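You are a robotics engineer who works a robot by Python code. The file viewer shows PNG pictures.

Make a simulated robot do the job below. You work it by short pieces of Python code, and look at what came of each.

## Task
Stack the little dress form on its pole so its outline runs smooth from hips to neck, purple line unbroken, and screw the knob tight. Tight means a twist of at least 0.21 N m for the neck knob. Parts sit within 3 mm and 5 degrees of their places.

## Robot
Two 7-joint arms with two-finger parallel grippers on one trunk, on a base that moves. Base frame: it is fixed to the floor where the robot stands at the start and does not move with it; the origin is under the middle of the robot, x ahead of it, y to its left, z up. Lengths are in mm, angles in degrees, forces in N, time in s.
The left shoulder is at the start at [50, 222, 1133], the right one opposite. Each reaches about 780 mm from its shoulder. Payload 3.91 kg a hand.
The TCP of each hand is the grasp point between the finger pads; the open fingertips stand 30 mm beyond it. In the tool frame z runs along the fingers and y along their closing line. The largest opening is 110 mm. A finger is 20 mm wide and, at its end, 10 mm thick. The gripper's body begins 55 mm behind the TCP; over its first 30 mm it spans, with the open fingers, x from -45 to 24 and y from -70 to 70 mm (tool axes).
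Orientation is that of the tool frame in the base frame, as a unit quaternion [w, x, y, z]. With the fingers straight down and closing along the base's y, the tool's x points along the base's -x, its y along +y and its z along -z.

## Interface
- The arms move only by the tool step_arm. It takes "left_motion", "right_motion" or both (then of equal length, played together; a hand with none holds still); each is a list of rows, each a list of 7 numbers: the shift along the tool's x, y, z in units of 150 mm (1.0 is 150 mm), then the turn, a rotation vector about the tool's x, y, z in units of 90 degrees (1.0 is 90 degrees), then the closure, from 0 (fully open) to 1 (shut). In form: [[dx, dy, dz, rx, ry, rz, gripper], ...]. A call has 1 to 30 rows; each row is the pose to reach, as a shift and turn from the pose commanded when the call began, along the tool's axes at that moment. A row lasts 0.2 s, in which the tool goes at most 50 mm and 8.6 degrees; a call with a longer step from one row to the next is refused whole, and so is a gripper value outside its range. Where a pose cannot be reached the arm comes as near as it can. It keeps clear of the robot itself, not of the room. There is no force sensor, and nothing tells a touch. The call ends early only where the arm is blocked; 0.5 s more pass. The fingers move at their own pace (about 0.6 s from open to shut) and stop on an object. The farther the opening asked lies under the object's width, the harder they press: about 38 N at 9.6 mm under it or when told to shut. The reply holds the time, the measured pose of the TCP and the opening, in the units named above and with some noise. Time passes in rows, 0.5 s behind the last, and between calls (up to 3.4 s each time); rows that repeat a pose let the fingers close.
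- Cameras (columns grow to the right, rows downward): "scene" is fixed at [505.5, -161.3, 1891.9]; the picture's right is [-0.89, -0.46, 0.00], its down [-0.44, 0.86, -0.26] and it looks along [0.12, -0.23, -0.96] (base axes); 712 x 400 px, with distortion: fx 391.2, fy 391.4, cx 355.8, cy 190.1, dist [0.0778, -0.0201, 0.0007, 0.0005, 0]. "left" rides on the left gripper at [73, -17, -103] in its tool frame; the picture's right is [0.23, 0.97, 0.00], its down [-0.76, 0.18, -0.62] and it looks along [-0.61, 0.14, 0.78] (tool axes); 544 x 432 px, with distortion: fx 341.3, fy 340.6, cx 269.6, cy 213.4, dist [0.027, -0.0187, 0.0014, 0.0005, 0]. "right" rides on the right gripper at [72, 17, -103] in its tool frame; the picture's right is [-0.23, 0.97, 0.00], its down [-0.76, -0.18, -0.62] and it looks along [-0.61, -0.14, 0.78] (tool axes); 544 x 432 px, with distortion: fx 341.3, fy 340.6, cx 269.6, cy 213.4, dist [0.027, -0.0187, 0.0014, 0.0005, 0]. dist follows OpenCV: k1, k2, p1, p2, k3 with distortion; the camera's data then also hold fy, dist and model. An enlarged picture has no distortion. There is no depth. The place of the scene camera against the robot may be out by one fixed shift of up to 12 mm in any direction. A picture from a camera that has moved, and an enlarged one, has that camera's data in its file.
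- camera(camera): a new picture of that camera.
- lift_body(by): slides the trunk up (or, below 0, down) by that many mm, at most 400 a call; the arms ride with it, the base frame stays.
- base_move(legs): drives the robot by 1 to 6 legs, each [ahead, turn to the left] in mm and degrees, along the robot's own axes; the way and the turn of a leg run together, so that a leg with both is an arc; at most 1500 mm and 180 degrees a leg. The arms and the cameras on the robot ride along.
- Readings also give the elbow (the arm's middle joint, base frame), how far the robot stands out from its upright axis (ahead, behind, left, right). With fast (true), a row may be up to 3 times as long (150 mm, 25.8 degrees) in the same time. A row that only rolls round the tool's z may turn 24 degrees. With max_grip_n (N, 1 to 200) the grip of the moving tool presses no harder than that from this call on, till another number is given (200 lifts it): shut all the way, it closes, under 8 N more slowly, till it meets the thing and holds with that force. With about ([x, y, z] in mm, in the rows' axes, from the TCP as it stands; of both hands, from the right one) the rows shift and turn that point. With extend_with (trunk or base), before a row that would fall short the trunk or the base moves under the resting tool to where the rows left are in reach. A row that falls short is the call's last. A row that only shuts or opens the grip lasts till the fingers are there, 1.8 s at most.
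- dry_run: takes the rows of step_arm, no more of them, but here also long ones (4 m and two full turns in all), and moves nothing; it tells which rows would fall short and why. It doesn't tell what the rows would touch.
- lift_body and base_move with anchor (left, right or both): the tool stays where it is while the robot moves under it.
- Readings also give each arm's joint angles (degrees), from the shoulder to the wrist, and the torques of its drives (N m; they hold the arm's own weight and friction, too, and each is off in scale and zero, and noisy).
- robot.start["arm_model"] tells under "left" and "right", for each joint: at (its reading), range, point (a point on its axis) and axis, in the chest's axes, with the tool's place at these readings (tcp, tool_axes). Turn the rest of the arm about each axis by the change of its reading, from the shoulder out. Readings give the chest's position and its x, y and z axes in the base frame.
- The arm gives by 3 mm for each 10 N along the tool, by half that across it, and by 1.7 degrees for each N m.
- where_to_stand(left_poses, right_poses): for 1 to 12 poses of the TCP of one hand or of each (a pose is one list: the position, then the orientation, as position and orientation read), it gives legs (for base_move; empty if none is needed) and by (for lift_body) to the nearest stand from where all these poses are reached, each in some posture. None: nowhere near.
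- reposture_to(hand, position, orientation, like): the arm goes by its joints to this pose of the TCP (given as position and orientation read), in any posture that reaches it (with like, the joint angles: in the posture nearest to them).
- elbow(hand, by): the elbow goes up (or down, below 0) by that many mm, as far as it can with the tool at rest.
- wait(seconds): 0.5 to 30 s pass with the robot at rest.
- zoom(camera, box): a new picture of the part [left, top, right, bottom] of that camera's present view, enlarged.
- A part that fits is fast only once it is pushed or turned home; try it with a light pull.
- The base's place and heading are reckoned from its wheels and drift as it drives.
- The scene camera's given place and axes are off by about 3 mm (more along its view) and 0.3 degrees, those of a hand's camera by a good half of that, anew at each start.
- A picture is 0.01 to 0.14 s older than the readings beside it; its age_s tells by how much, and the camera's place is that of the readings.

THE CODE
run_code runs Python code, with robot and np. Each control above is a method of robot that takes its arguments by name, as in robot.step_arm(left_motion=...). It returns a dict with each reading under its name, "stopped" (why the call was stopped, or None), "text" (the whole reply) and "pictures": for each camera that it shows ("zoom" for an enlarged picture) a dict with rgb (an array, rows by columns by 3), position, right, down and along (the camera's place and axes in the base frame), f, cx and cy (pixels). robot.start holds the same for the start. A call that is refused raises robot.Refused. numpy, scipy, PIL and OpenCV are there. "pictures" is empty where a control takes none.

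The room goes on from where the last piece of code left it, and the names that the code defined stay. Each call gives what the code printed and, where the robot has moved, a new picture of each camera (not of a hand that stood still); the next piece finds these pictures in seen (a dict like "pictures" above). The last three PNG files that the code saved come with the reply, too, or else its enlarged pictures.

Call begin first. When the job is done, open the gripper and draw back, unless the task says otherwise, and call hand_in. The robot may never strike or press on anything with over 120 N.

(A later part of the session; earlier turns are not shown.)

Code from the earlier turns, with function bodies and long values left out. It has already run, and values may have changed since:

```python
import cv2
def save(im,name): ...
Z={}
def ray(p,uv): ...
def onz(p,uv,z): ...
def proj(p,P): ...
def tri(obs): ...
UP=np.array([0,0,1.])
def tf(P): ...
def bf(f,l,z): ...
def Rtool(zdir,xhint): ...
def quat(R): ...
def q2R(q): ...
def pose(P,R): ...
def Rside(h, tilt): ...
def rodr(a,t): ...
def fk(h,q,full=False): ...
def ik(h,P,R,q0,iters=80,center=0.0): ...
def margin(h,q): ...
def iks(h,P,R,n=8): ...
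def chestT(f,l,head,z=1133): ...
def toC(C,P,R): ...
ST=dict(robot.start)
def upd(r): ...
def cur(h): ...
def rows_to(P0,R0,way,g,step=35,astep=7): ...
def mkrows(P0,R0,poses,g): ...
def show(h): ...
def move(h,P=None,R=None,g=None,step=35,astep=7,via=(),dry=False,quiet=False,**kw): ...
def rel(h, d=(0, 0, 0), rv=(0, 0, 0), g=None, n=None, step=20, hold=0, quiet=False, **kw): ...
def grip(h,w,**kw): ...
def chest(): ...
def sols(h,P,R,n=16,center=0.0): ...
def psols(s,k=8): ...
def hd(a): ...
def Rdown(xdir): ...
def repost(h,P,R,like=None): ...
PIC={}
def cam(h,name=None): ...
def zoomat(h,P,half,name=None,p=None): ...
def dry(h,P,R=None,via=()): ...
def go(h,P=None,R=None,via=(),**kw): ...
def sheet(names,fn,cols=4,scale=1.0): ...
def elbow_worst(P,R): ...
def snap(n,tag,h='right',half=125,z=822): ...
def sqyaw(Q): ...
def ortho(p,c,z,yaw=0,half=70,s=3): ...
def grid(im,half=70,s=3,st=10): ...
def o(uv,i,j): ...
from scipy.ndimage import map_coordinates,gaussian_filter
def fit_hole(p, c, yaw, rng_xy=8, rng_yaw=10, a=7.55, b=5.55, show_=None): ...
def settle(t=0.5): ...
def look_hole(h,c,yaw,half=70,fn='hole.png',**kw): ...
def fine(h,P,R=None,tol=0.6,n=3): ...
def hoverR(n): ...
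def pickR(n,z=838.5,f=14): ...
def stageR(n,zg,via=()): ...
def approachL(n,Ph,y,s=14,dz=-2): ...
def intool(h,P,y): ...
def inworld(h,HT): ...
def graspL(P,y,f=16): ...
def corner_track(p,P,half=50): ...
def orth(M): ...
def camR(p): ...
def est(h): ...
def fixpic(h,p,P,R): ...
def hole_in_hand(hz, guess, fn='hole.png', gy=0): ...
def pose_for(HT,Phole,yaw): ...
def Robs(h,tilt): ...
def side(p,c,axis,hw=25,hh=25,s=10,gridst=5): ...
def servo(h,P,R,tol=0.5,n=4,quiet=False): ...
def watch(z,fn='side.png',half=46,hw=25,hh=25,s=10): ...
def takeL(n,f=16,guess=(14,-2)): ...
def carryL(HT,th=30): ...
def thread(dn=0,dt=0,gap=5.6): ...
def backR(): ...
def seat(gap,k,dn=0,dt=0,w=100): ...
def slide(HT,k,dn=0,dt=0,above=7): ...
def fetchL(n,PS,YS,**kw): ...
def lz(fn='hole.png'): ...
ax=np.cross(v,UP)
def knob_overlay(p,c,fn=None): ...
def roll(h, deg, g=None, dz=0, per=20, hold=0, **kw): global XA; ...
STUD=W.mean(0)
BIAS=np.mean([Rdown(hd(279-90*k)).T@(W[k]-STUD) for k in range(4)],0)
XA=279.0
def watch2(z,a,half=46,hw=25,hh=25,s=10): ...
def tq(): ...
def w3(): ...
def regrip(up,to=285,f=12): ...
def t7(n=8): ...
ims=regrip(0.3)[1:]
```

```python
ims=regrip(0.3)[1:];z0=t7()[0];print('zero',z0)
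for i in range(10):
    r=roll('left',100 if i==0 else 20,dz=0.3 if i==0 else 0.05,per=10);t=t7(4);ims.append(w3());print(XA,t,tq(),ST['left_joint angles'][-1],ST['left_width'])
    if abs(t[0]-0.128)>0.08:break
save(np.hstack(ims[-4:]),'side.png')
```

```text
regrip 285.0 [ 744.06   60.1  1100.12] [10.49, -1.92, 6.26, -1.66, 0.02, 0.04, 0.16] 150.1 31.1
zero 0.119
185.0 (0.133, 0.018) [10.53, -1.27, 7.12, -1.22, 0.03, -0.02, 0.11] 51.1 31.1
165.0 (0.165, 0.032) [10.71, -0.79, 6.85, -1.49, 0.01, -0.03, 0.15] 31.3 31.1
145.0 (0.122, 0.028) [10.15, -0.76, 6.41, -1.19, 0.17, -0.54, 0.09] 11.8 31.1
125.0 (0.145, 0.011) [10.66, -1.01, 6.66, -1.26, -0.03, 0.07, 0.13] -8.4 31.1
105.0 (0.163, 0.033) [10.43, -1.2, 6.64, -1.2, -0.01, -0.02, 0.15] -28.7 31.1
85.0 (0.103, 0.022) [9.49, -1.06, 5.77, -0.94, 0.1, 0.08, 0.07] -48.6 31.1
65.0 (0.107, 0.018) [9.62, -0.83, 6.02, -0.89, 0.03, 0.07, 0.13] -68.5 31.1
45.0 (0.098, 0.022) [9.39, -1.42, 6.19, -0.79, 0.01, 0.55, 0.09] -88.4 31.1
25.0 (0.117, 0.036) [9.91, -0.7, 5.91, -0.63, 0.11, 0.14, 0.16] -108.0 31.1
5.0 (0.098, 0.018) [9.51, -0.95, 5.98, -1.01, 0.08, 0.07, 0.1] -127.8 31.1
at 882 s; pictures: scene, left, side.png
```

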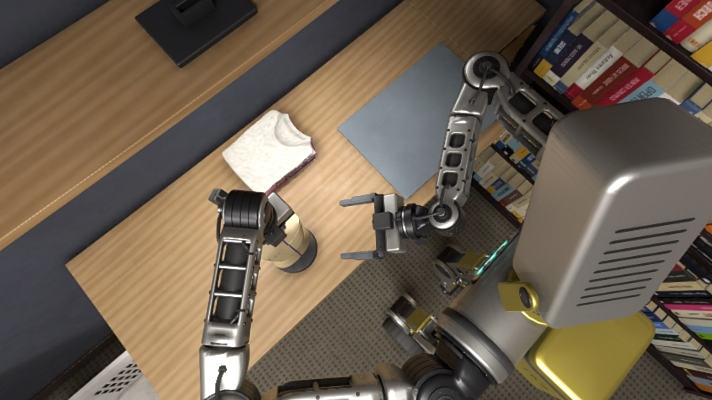

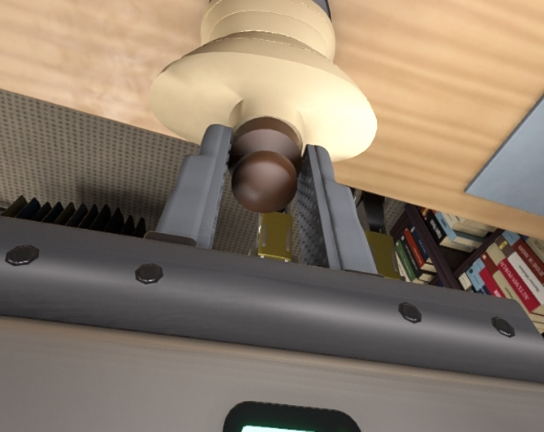

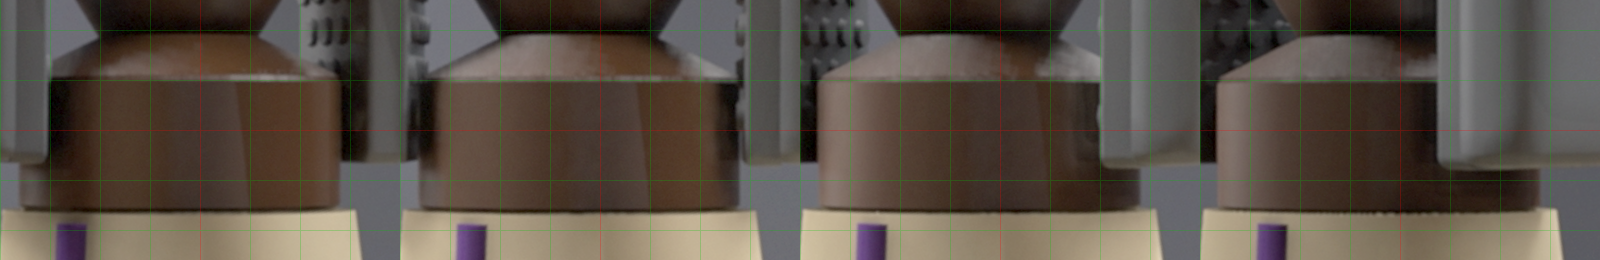

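```python
ims=regrip(0.3)[1:];z0=t7(10)[0];print('zero',z0)
for i in range(12):
    r=roll('left',12,dz=0.03,per=6);t=t7(5);ims.append(w3());print(XA,t,tq(),ST['left_joint angles'][-1],ST['left_width'])
    if abs(t[0]-0.128)>0.12:break
save(np.hstack(ims[:1]+ims[-3:]),'side.png')
```

```text
regrip 285.0 [ 744.85   59.04 1100.07] [10.33, -1.42, 6.65, -1.33, 0.0, 0.02, 0.09] 150.0 31.6
zero 0.123
273.0 (0.15, 0.011) [10.1, -1.29, 6.58, -1.54, 0.06, 0.05, 0.13] 138.3 31.6
261.0 (0.126, 0.031) [10.37, -2.03, 6.39, -1.78, 0.09, 0.05, 0.16] 126.9 31.6
249.0 (0.108, 0.02) [10.27, -1.38, 6.39, -1.86, 0.04, 0.08, 0.12] 114.5 31.6
237.0 (0.08, 0.032) [10.93, -0.71, 6.59, -2.3, -0.53, -0.02, 0.11] 102.6 31.6
225.0 (0.078, 0.018) [10.96, -0.76, 6.89, -2.31, -0.56, -0.01, 0.1] 90.4 31.6
213.0 (0.11, 0.011) [10.46, -1.55, 6.76, -1.39, 0.09, 0.04, 0.11] 78.9 31.6
201.0 (0.11, 0.018) [10.34, -1.39, 6.73, -1.59, 0.06, 0.04, 0.12] 67.2 31.6
189.0 (0.072, 0.007) [10.53, -1.6, 6.47, -1.51, 0.01, 0.04, 0.08] 55.3 31.6
177.0 (0.11, 0.017) [10.03, -1.43, 6.64, -1.24, 0.11, 0.0, 0.09] 43.4 31.3
165.0 (0.074, 0.016) [10.6, -1.33, 6.64, -1.44, -0.02, 0.02, 0.05] 31.1 31.2
153.0 (0.1, 0.032) [10.42, -1.29, 6.99, -1.27, 0.03, -0.05, 0.09] 19.3 30.7
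141.0 (0.058, 0.02) [10.66, -1.05, 6.64, -1.11, 0.03, 0.02, 0.08] 7.5 30.7
at 934 s; pictures: scene, left, side.png
```

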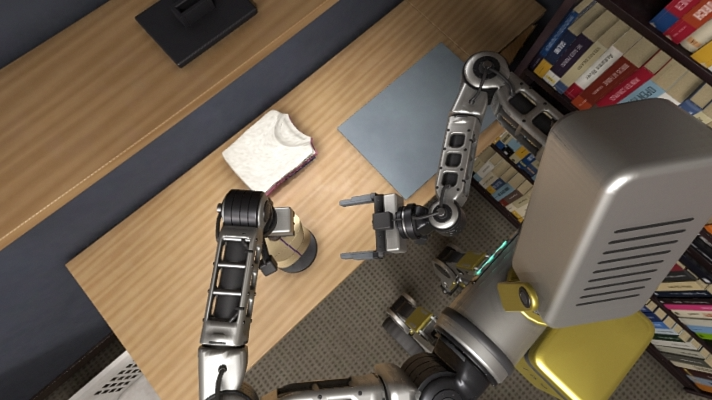

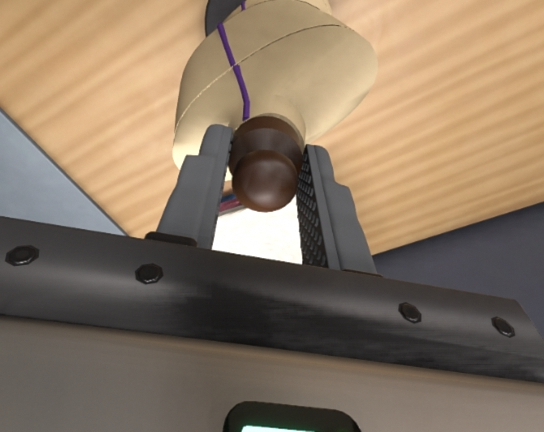

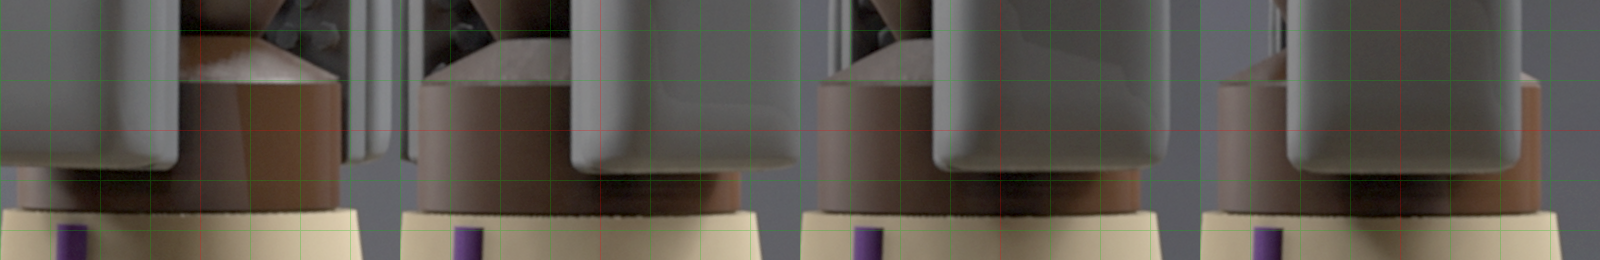

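```python
ims=[]
for i in range(13):
    r=roll('left',12,dz=0.03,per=6);t=t7(5);ims.append(w3());print(XA,t,tq(),ST['left_joint angles'][-1],ST['left_width'])
    if abs(t[0]-0.125)>0.2:break
save(np.hstack(ims[:1]+ims[-3:]),'side.png')
```

```text
129.0 (0.082, 0.045) [10.32, -1.26, 6.31, -1.39, -0.02, 0.01, 0.13] -4.5 30.9
117.0 (0.088, 0.021) [10.17, -1.02, 6.63, -1.14, 0.02, -0.01, 0.08] -16.1 30.9
105.0 (0.07, 0.034) [10.03, -1.06, 6.62, -1.27, -0.01, 0.03, 0.06] -28.5 30.9
93.0 (0.064, 0.021) [10.18, -1.24, 6.94, -1.15, -0.02, -0.01, 0.08] -39.9 30.9
81.0 (0.06, 0.032) [11.06, -0.85, 6.89, -1.05, -0.03, 0.09, 0.1] -52.2 30.9
69.0 (0.04, 0.03) [10.34, -1.08, 6.6, -1.19, -0.03, -0.01, 0.08] -64.5 31.4
57.0 (0.068, 0.022) [10.27, -0.74, 6.73, -1.07, 0.12, 0.03, 0.07] -76.4 31.5
45.0 (0.128, 0.047) [10.31, -1.37, 6.72, -0.82, 0.26, -0.04, 0.14] -88.2 30.7
33.0 (0.048, 0.026) [10.38, -0.85, 6.48, -1.11, 0.02, -0.06, 0.06] -99.9 31.3
21.0 (0.078, 0.025) [10.89, -0.72, 6.8, -1.47, -0.46, 0.18, 0.09] -111.8 31.4
9.0 (0.09, 0.037) [10.19, -0.7, 6.81, -0.68, 0.11, -0.07, 0.13] -123.9 31.1
-3.0 (0.09, 0.034) [10.95, -0.51, 6.52, -1.19, -0.05, 0.04, 0.11] -136.1 30.6
-15.0 (0.02, 0.028) [10.35, -0.68, 6.8, -0.92, -0.05, 0.08, 0.06] -147.8 31.0
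at 978 s; pictures: scene, left, side.png
```

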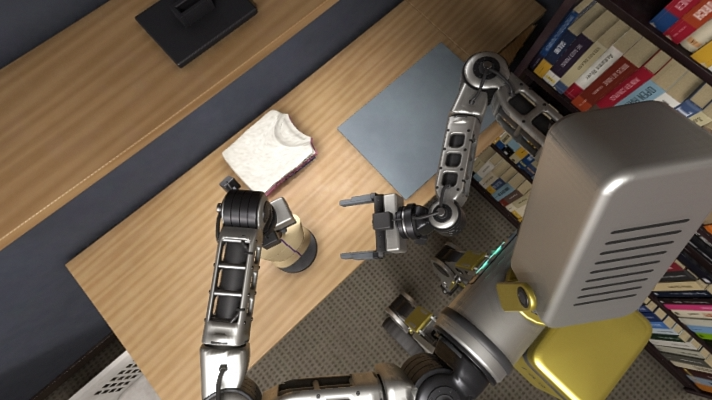

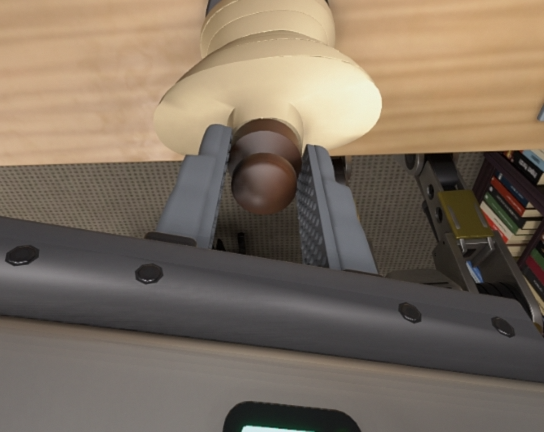

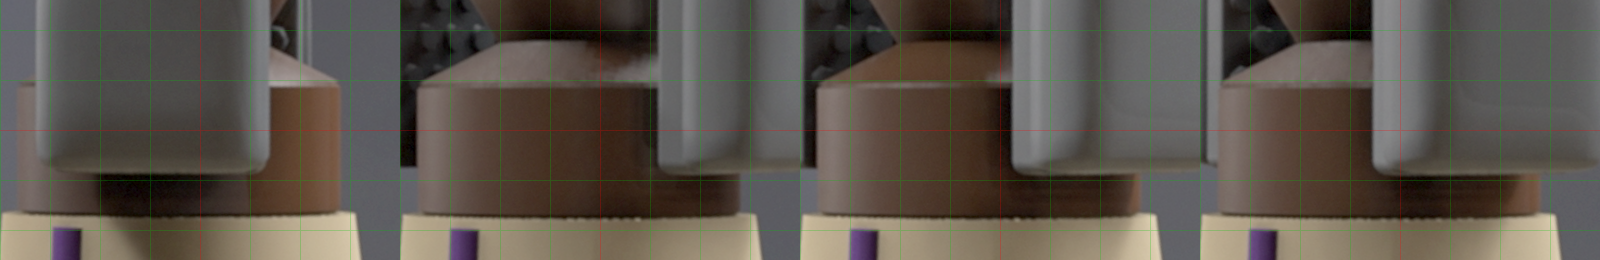

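```python
ims=regrip(0.5,to=250,f=26)[1:];z0=t7(10)[0];print('zero',z0)
def kz(): 
    z=robot.zoom(camera='left',box=[208,118,322,209])['pictures']['zoom']['rgb'];return (255*(z/255.)**0.55).astype(np.uint8)
KZ=[kz()]
for i in range(8):
    r=roll('left',4,dz=0.0,per=4);a=ST['left_joint torques'][-1];v=[]
    for j in range(4):
        upd(robot.camera(camera='left'));v.append(ST['left_joint torques'][-1])
    t=t7(4);print(XA,'end',a,'cam',v,'rest',t,ST['left_joint angles'][-1],ST['left_width'],ST['clock'])
    if abs(np.mean(v+[a])-0.125)>0.27:break
ims.append(w3());KZ.append(kz())
save(np.hstack(ims),'side.png');save(np.hstack(KZ),'hole.png')
```

```text
regrip 250.0 [ 745.61   59.11 1100.39] [10.4, -1.04, 6.71, -0.81, -0.02, 0.18, 0.14] 115.9 30.5
zero 0.13
246.0 end -0.08 cam [-0.08, -0.08, -0.08, -0.08] rest (0.06, 0.071) 111.6 30.5 994.2
242.0 end -0.05 cam [-0.05, -0.05, -0.05, -0.05] rest (0.01, 0.041) 107.7 30.2 996.8
238.0 end -0.08 cam [-0.08, -0.08, -0.08, -0.08] rest (0.003, 0.037) 103.9 30.2 999.4
234.0 end -0.12 cam [-0.12, -0.12, -0.12, -0.12] rest (-0.018, 0.024) 99.8 30.2 1002.0
230.0 end -0.09 cam [-0.09, -0.09, -0.09, -0.09] rest (-0.002, 0.051) 95.9 30.2 1004.6
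226.0 end -0.16 cam [-0.16, -0.16, -0.16, -0.16] rest (0.0, 0.038) 91.9 30.1 1007.2
at 1007 s; pictures: scene, left, side.png, hole.png
```

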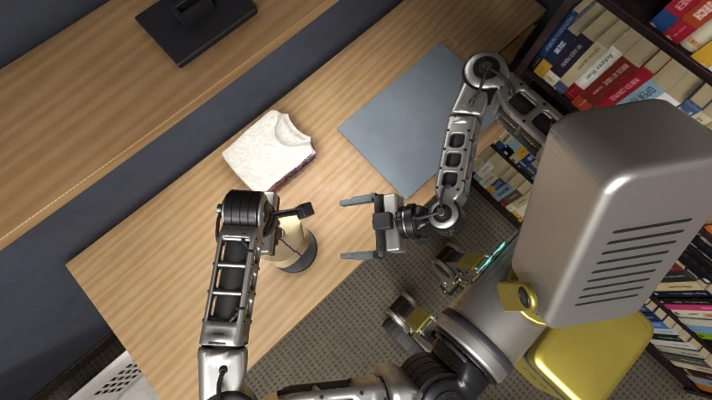

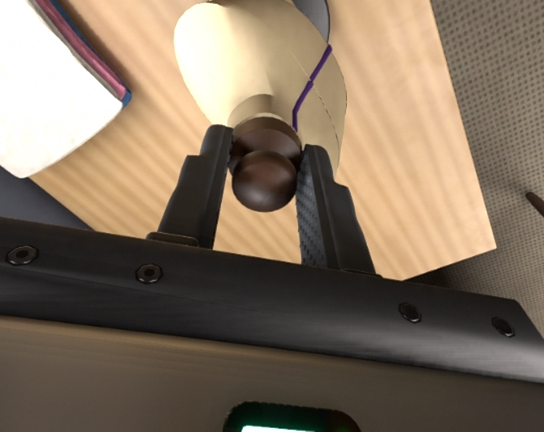

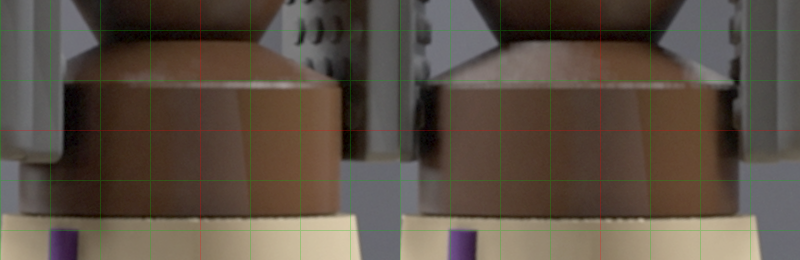

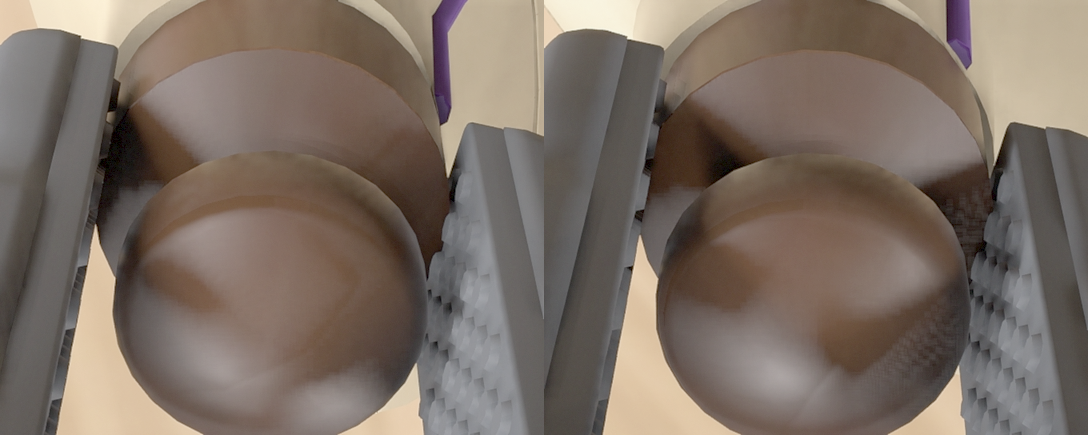

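```python
ims=[w3()];E_=[]
def linepos():
    im=w3();s=im[236:256].astype(float).mean(0);w=np.clip(s[:,2]-s[:,1]-10,0,None)[20:150];return round(float((w*np.arange(20,150)).sum()/w.sum()),1),im
for i in range(16):
    r=roll('left',4,dz=0.0,per=4);a=0.128-ST['left_joint torques'][-1];E_.append(a)
    settle();b=0.128-ST['left_joint torques'][-1];lp,im=linepos()
    print(XA,'twist end %.2f  +0.5s %.2f'%(a,b),ST['left_width'],'line',lp)
    if len(E_)>=3 and np.mean(E_[-3:])>0.36:break
ims.append(im);save(np.hstack(ims),'side.png')
```

```text
222.0 twist end 0.24  +0.5s 0.13 30.1 line 59.5
218.0 twist end 0.28  +0.5s 0.14 30.2 line 59.5
214.0 twist end 0.30  +0.5s 0.18 30.2 line 60.2
210.0 twist end 0.22  +0.5s 0.11 30.2 line 59.2
206.0 twist end 0.29  +0.5s 0.24 30.2 line 59.9
202.0 twist end 0.29  +0.5s 0.19 30.2 line 59.8
198.0 twist end 0.32  +0.5s 0.21 30.2 line 59.7
194.0 twist end 0.33  +0.5s 0.22 30.2 line 59.1
190.0 twist end 0.32  +0.5s 0.31 30.2 line 59.4
186.0 twist end 0.32  +0.5s 0.27 30.2 line 58.6
182.0 twist end 0.14  +0.5s 0.24 30.1 line 59.6
178.0 twist end 0.33  +0.5s 0.27 30.1 line 59.3
174.0 twist end 0.36  +0.5s 0.26 30.3 line 59.0
170.0 twist end 0.26  +0.5s 0.26 30.3 line 59.0
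166.0 twist end 0.32  +0.5s 0.14 30.4 line 58.6
162.0 twist end 0.30  +0.5s 0.24 30.8 line 58.8
at 1023 s; pictures: scene, left, side.png
```

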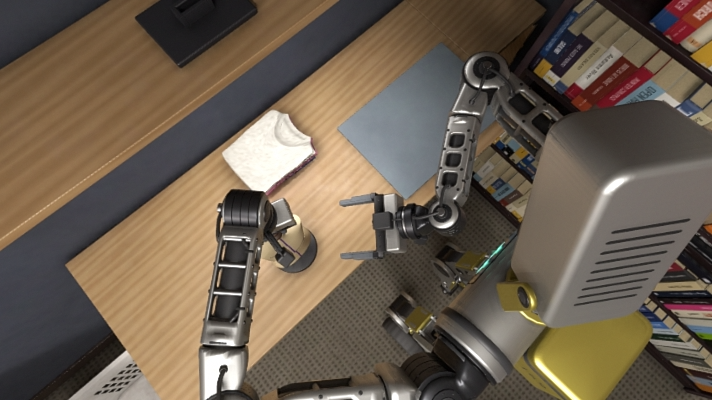

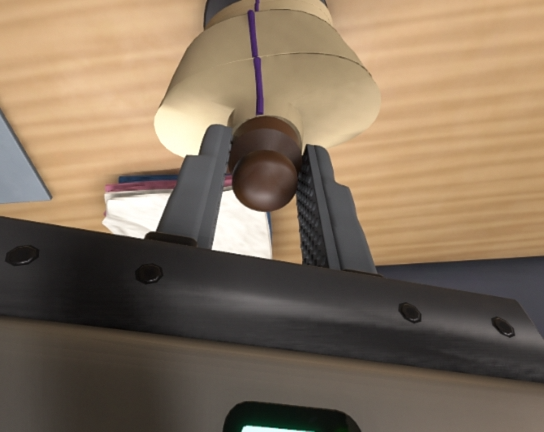

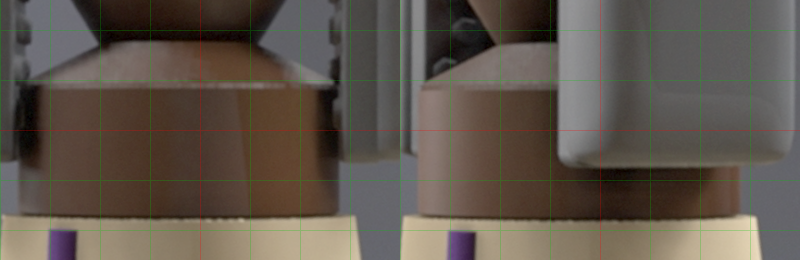

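```python
grip('left',60,hold=2,quiet=True);rel('left',UP*50,step=12,quiet=True)
roll('left',XA-189);settle()
P0,R0,p=est('left');z=fixpic('left',zoomat('left',STUD+UP*1030,130,None,p),P0,R0);PIC['topv']=z;save(z['rgb'],'hole.png')
print(dry('right',STUD-hd(25)*150+UP*985,Robs(hd(25),64)))
go('right',STUD-hd(45)*170+UP*985,Robs(hd(45),60),quiet=True);settle()
p=cam('right');zz=zoomat('right',STUD+UP*980,190,'full',p);save(side(zz,STUD+UP*965,hd(-45),85,150,3,0),'side.png')
```

```text
True
at 1029 s; pictures: scene, right, left, hole.png, side.png
```

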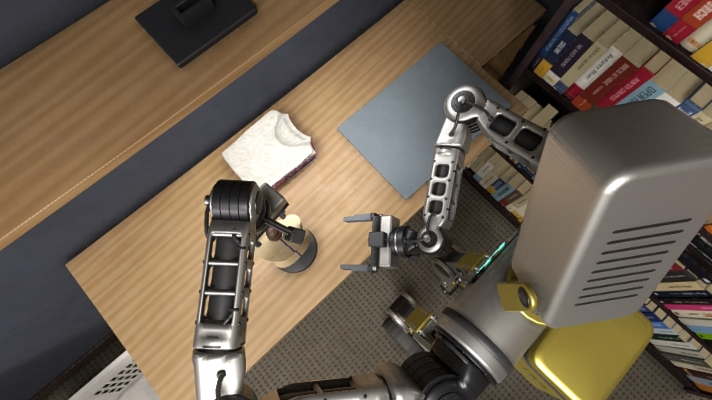

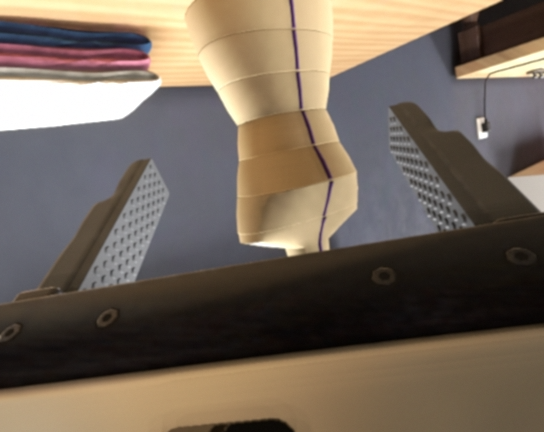

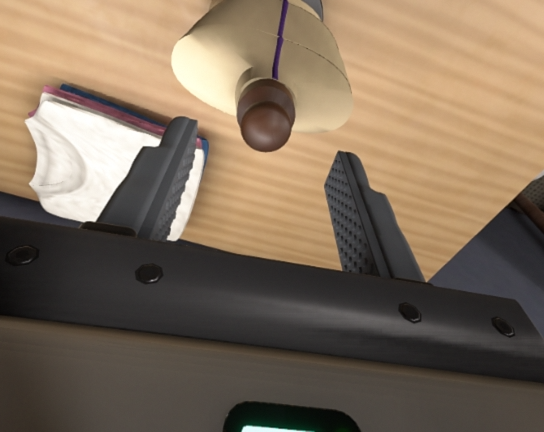

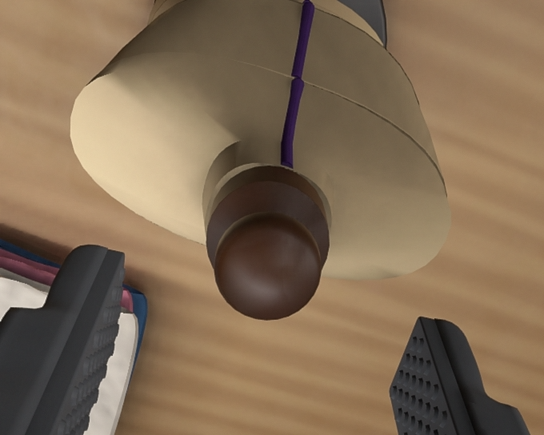

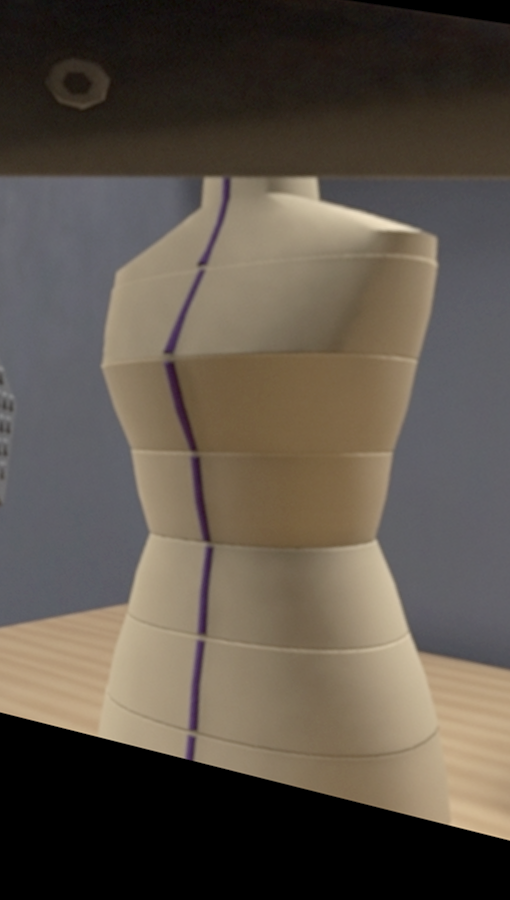

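```python
go('right',bf(760,-250,1000),Robs(hd(80),50),quiet=True)
Pf=STUD-hd(9)*115+UP*1010;Rf=Robs(hd(9),18)
go('left',Pf,Rf,via=[(STUD-hd(9)*115+UP*1150,Rdown(hd(189)))],step=25)
settle();P0,R0,p=est('left');print(tf(p['position']))
z=fixpic('left',zoomat('left',STUD+UP*980-hd(9)*30,150,None,p),P0,R0);PIC['fr']=z;save(z['rgb'],'hole.png')
```

```text
OFF by 5.1 0.3
left tf [ 632.6   41.4 1011.5] z_t [ 0.3   0.04 -0.95] y_t [-0.16  0.99 -0.  ] w 59.8 elbow [ 469.  296. 1246.] q [105.3, 66.3, -113.6, 143.1, 67.8, -77.0, 85.2]
[ 536.26    8.54 1088.6 ]
at 1034 s; pictures: scene, right, left, hole.png
```

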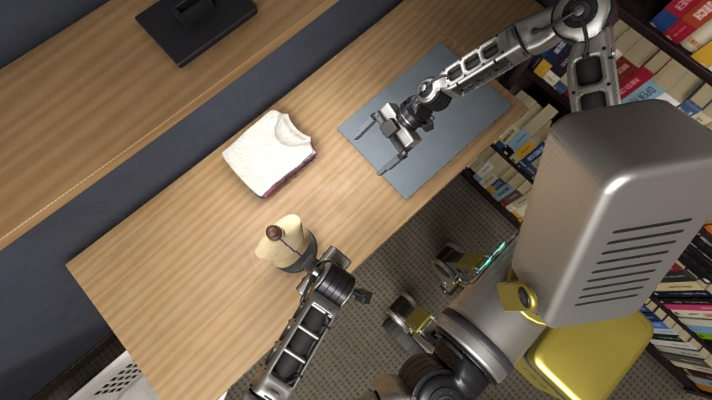

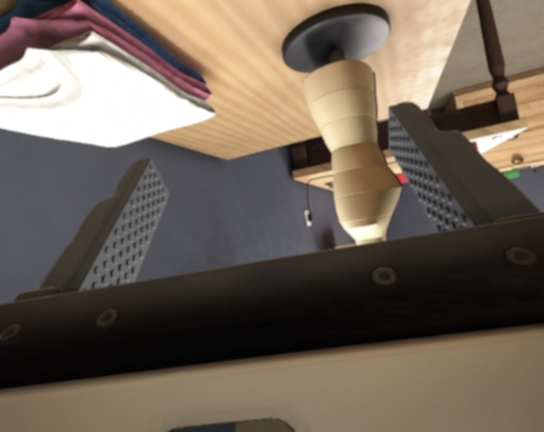

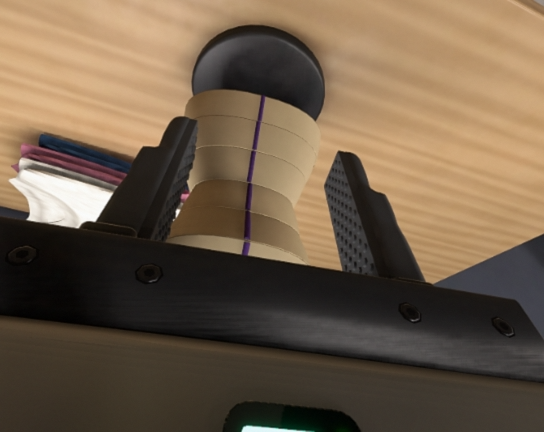

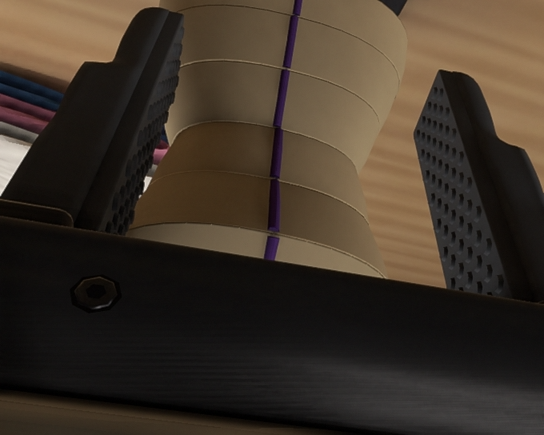

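```python
go('left',Pf+UP*85+hd(9)*15,Robs(hd(9),15),step=25)
settle();P0,R0,p=est('left')
z=fixpic('left',zoomat('left',STUD+UP*985-hd(9)*30,135,None,p),P0,R0);PIC['fr2']=z
C0=STUD+R0@BIAS*[1,1,0]
zs_=854.4+np.array([0,28,56,84,112,140,168,192,212]);fr_=np.array([38,35.3,32,27.5,33.5,46,30,18.3,17.1])+0.5
def frontmap(z):
    zz=np.arange(1080,850,-0.25);u=np.arange(-70,70,0.25);r_=np.interp(zz,zs_,fr_)
    P=C0+(-r_[:,None,None])*hd(9)+(-u[None,:,None])*hd(99)+zz[:,None,None]*UP
    uv=proj(z,P.reshape(-1,3)).reshape(len(zz),len(u),2).astype(np.float32)
    return cv2.remap(z['rgb'],uv[...,0],uv[...,1],cv2.INTER_CUBIC),zz,u,r_
im,zz,u,r_=frontmap(z);f=im.astype(float);w=np.clip(f[...,2]-f[...,1]-8,0,None)*(np.abs(u)<10)
for k,n in enumerate('EADFCBG'):
    o_=[]
    for a,b in [(3,10),(18,25)] if n!='G' else [(3,10),(30,38)]:
        m=(zz>zs_[k]+a)&(zz<zs_[k]+b);s=w[m].sum(0)
        o_.append((round(float((s*u).sum()/max(s.sum(),1e-9)),2),round(float(r_[m].mean()),1)))
    print(n,o_)
save(np.hstack([im,cv2.resize(z['rgb'],(1150,920))[:,300:850]]),'side.png')
```

```text
left tf [ 643.7   45.1 1094.9] z_t [ 0.26  0.04 -0.96] y_t [-0.16  0.99  0.  ] w 59.8 elbow [ 466.  292. 1278.] q [117.2, 65.5, -104.8, 137.3, 90.2, -85.1, 76.3]
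E [(-2.02, 37.9), (-1.94, 36.4)]
A [(-1.34, 35.0), (-1.21, 33.3)]
D [(-1.06, 31.5), (-0.96, 29.0)]
F [(-2.22, 29.4), (-2.39, 32.6)]
C [(-2.69, 36.9), (-2.98, 43.6)]
B [(-3.05, 42.8), (-2.44, 34.2)]
G [(-2.66, 27.3), (-2.05, 18.2)]
at 1036 s; pictures: scene, left, side.png
```

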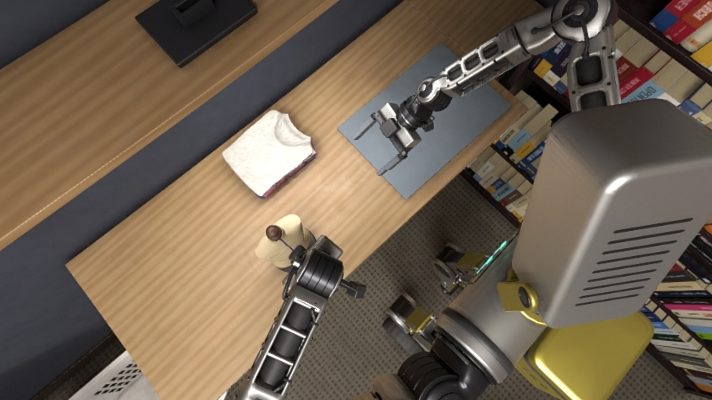

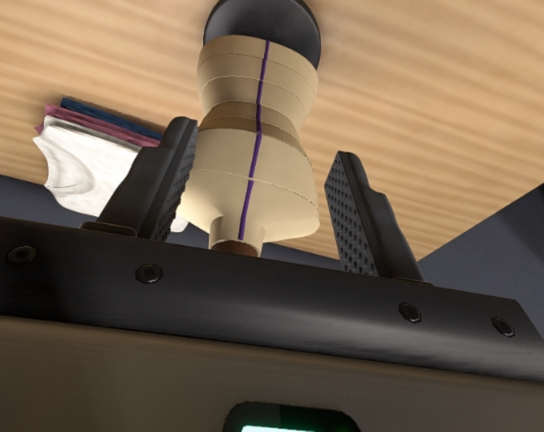

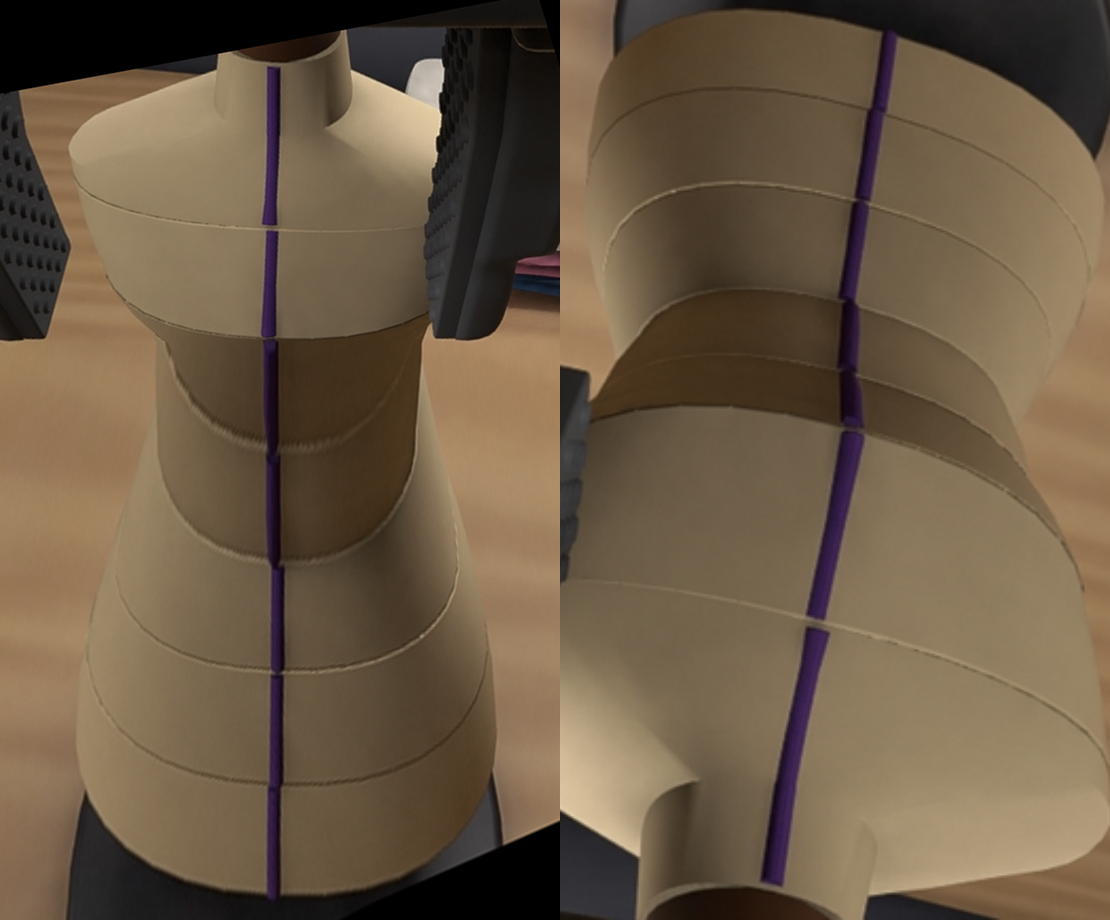

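```python
go('left',STUD+UP*1165,Rdown(hd(189)),via=[(Pf+UP*160+hd(9)*15,Rdown(hd(189)))],step=25,quiet=True)
XA=189.0;TV={}
for xa in (279,99):
    roll('left',XA-xa);settle();P0,R0,p=est('left')
    z=fixpic('left',zoomat('left',STUD+UP*1028,115,None,p),P0,R0);TV[xa]=(z,R0)
ims=[grid(ortho(TV[xa][0],STUD+TV[xa][1]@BIAS,1030,9,half=70,s=4),70,4) for xa in (279,99)]
save(np.hstack(ims),'s1.png')
go('left',bf(700,220,1170),Rdown(hd(99)),quiet=True)
z=robot.zoom(camera='scene',box=[255,220,325,280])['pictures']['zoom'];PIC['pole_end']=z
save(np.hstack([Z['pole']['rgb'],z['rgb']]),'s2.png')
```

```text
at 1044 s; pictures: scene, left, s1.png, s2.png
```

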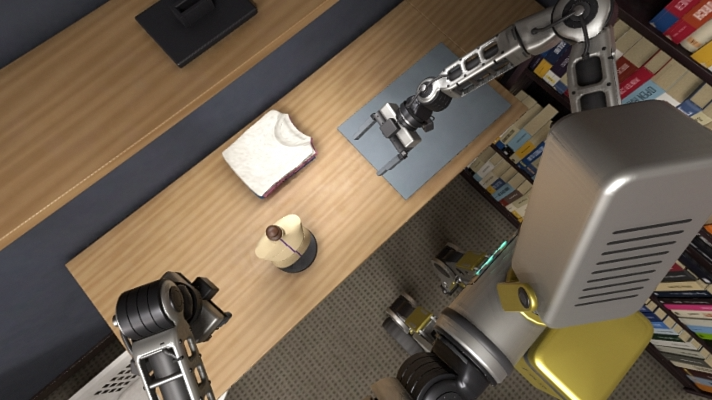

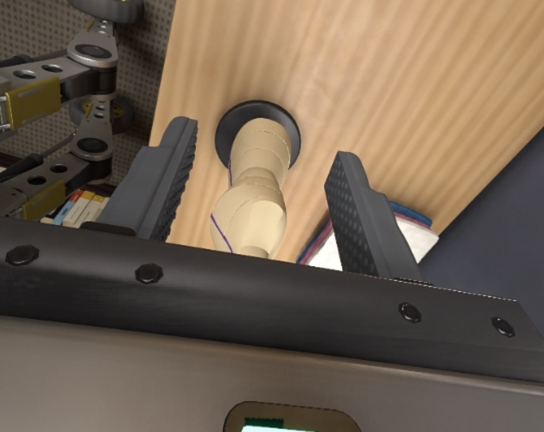

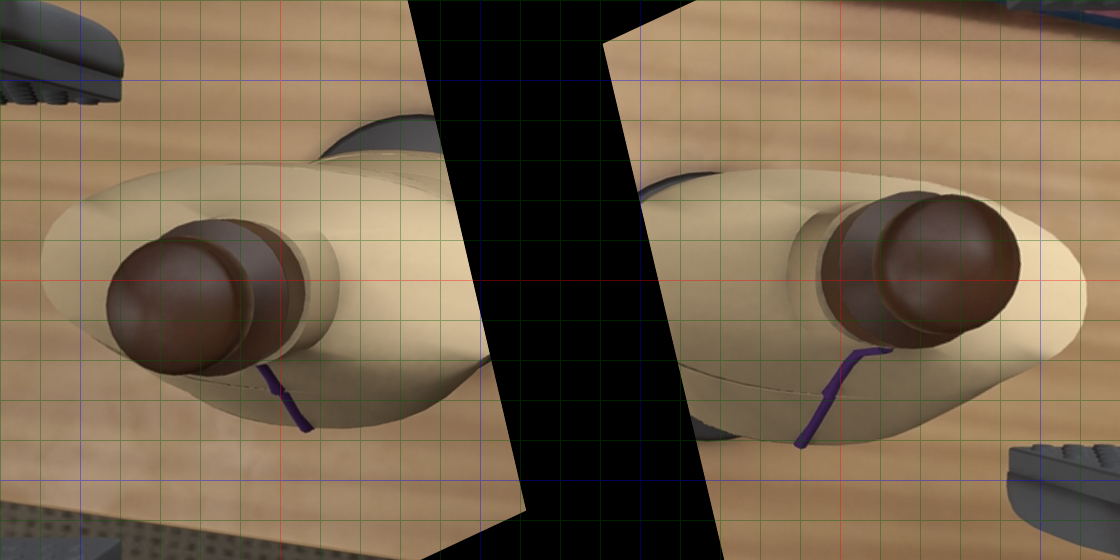

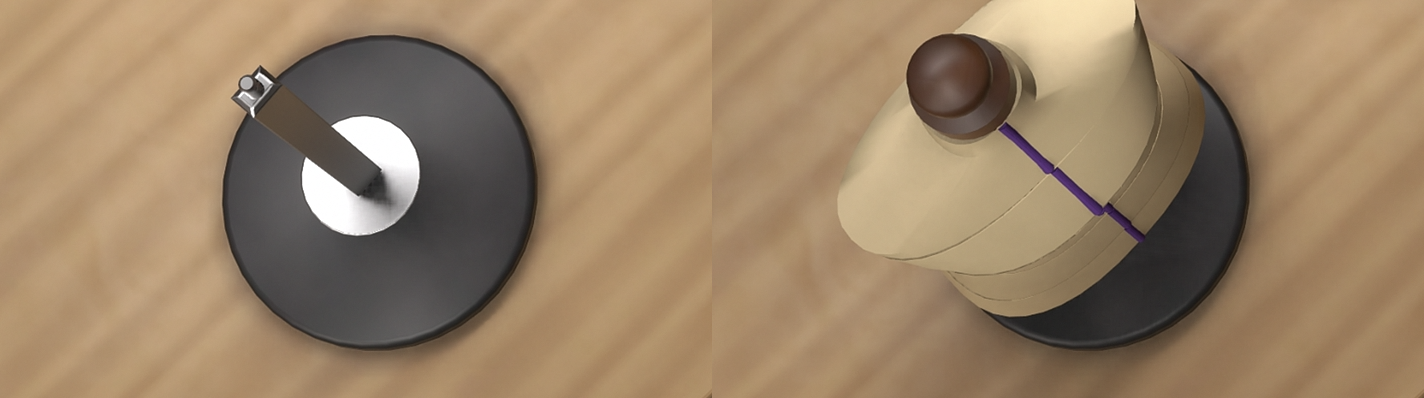

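```python
def rimprof(p,c,angs,z=806):
    G_=gaussian_filter(p['rgb'].astype(float)[...,0],0.7);rr=np.arange(61,70,0.05);out=[]
    for a in angs:
        P=c*[1,1,0]+UP*z+rr[:,None]*hd(a);uv=proj(p,P);v=map_coordinates(G_,[uv[:,1],uv[:,0]],order=1)
        g=np.clip(np.gradient(v),0,None)**3;out.append((g*rr).sum()/g.sum())
    return np.array(out)
c0=onz(Z['pole'],(380,191),808)
angs=np.arange(140,250,0.25)
import matplotlib;matplotlib.use('Agg');import matplotlib.pyplot as plt
fig,ax=plt.subplots(figsize=(12,4))
for nm,p in [('start',Z['pole']),('end',PIC['pole_end'])]:
    r_=rimprof(p,c0,angs);d=r_-np.polyval(np.polyfit(angs-195,r_,5),angs-195);ax.plot(angs,d,label=nm)
    amp={n:np.sum(d*np.exp(-1j*n*np.radians(angs))*np.hanning(len(d))) for n in (24,28,32,36,40,48,64)}
    print(nm,r_.mean(),{n:(round(abs(a),1),round(-np.degrees(np.angle(a))/n,2)) for n,a in amp.items()})
ax.legend();fig.savefig('s1.png')
for k in range(4):
    pass
# pole heading at the start from close views
print(sqyaw(onz(PIC['L0tip'],[(230,179),(325,187),(309,241),(215,231)],1060)))
```

```text
Traceback (most recent call last):
  File "code115", line 9, in <module>
    import matplotlib;matplotlib.use('Agg');import matplotlib.pyplot as plt
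    ^^^^^^^^^^^^^^^^^
ModuleNotFoundError: No module named 'matplotlib'
at 1044 s; pictures: none, as the robot has not moved
```

```python
S_=np.full((300,900,3),255,np.uint8)
for nm,p,col in [('start',Z['pole'],(255,0,0)),('end',PIC['pole_end'],(0,0,255))]:
    r_=rimprof(p,c0,angs);d=r_-np.polyval(np.polyfit(angs-195,r_,5),angs-195)
    cv2.polylines(S_,[np.c_[(angs-140)*8,150-d*400].astype(np.int32)],False,col,1)
    amp={n:np.sum(d*np.exp(-1j*n*np.radians(angs))*np.hanning(len(d))) for n in (24,28,32,36,40,48,64)}
    print(nm,r_.mean(),{n:(round(float(abs(a)),1),round(float(-np.degrees(np.angle(a))/n),2)) for n,a in amp.items()})
save(S_,'s1.png')
print(sqyaw(onz(PIC['L0tip'],[(230,179),(325,187),(309,241),(215,231)],1060)))
```

```text
start 65.04540249201864 {24: (3.5, -0.8), 28: (2.1, 0.08), 32: (2.7, -0.83), 36: (4.3, -1.0), 40: (7.5, -0.26), 48: (0.0, -1.73), 64: (0.9, -0.6)}
end 64.88264847314797 {24: (1.7, -2.69), 28: (1.3, -1.59), 32: (1.4, -0.89), 36: (2.2, -1.43), 40: (7.5, -0.6), 48: (0.5, 1.62), 64: (0.7, 0.65)}
(np.float64(9.727482488114576), array([13.84,  9.69, 14.05,  9.3 ]))
at 1044 s; pictures: s1.png
```

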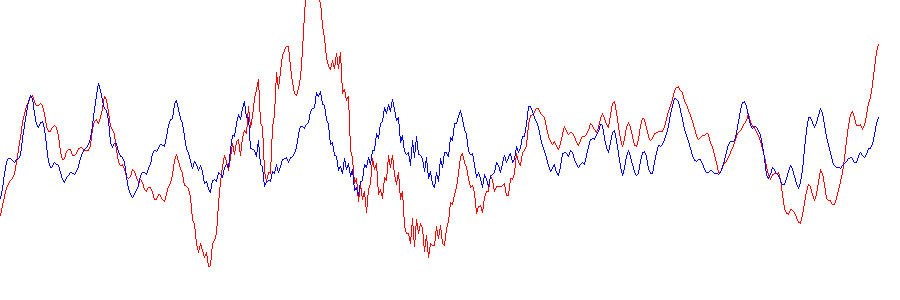

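```python
go('left',STUD+UP*1150,Rdown(hd(99)),quiet=True);XA=99.0
roll('left',XA-140)
go('right',STUD-hd(45)*170+UP*1070,Robs(hd(45),62),via=[(STUD-hd(70)*220+UP*1050,Robs(hd(70),58))],quiet=True)
go('left',STUD+UP*1120,Rdown(hd(XA)),step=15,quiet=True);servo('left',STUD+UP*1099.5+hd(9)*-0.5+hd(99)*-0.4,Rdown(hd(XA)),n=4)
settle(1.0);p=cam('right');zref=zoomat('right',STUD+UP*1035,80,None,p)
u_,v_=proj(p,STUD+UP*1035)[0];BOX=[int(u_-80),int(v_-63.5),int(u_+80),int(v_+63.5)]
zref=robot.zoom(camera='right',box=BOX)['pictures']['zoom']
def lines():
    z=dict(zref);z['rgb']=robot.zoom(camera='right',box=BOX)['pictures']['zoom']['rgb']
    im=side(z,STUD+UP*1035,hd(-45),50,50,8,0);f=im.astype(float);w=np.clip(f[...,2]-f[...,1]-14,0,None);xs=(np.arange(800)-400)/8
    w=w*((xs>-40)&(xs<0));out=[]
    for zc in (1058,1030,1000):
        r0=int((1035+50-zc)*8);s=w[r0-16:r0+16].sum(0);s=np.clip(s-0.3*s.max(),0,None);out.append((s*xs).sum()/max(s.sum(),1e-9))
    return np.array(out),im
L0_,im=lines();print(L0_,lines()[0]);save(im,'side.png')
```

```text
OFF by 3.9 0.5
servo left-over [ 0.13 -0.13  0.9 ] [ 0.23 -0.09  0.19]
[-12.02 -16.33 -26.77] [-11.99 -16.34 -26.77]
at 1055 s; pictures: scene, right, left, side.png
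```

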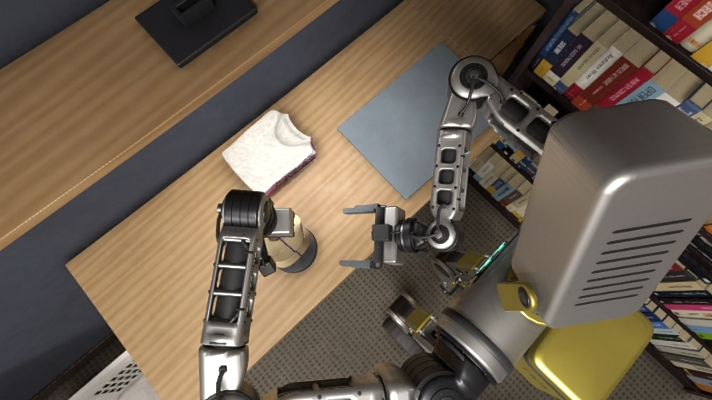

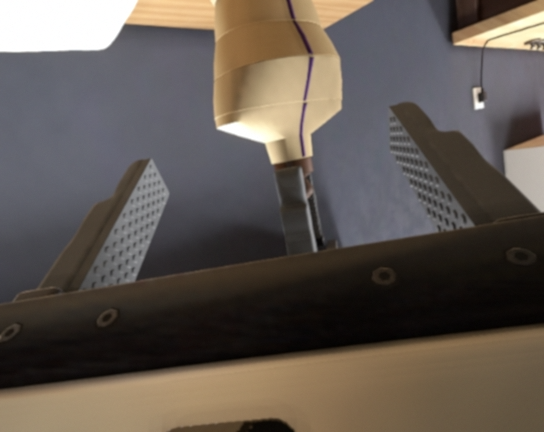

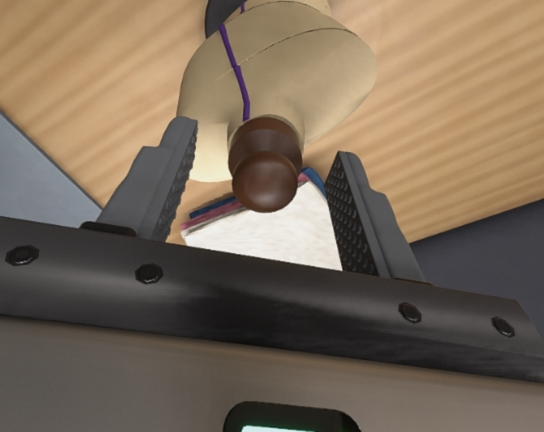

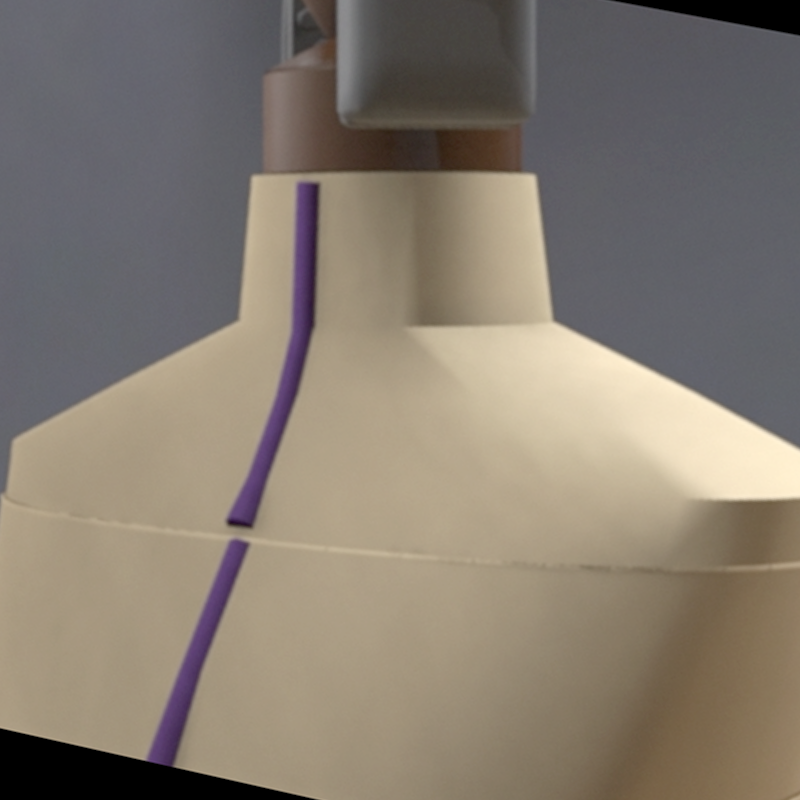

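```python
SENS=np.array([0.243,0.35,0.6])
grip('left',0,max_grip_n=28,hold=4,quiet=True);settle();print('grip',ST['left_width'],(lines()[0]-L0_)/SENS)
XA0=XA
for i in range(14):
    roll('left',-4,dz=-0.011,per=4);a=0.128-ST['left_joint torques'][-1];settle(1.0)
    d=(lines()[0]-L0_)/SENS;print(XA-XA0,'twist %.2f'%a,ST['left_width'],d)
    if d[1]>3.5:break
save(lines()[1],'side.png')
```

```text
grip 30.2 [0.38 0.38 0.32]
4.0 twist -0.26 30.2 [2.34 1.99 1.53]
8.0 twist -0.33 30.2 [3.21 2.74 2.1 ]
12.0 twist -0.22 30.2 [2.44 2.39 2.11]
16.0 twist -0.20 30.2 [2.72 2.79 2.51]
20.0 twist -0.27 30.2 [3.36 3.55 3.16]
at 1065 s; pictures: scene, left, side.png
```

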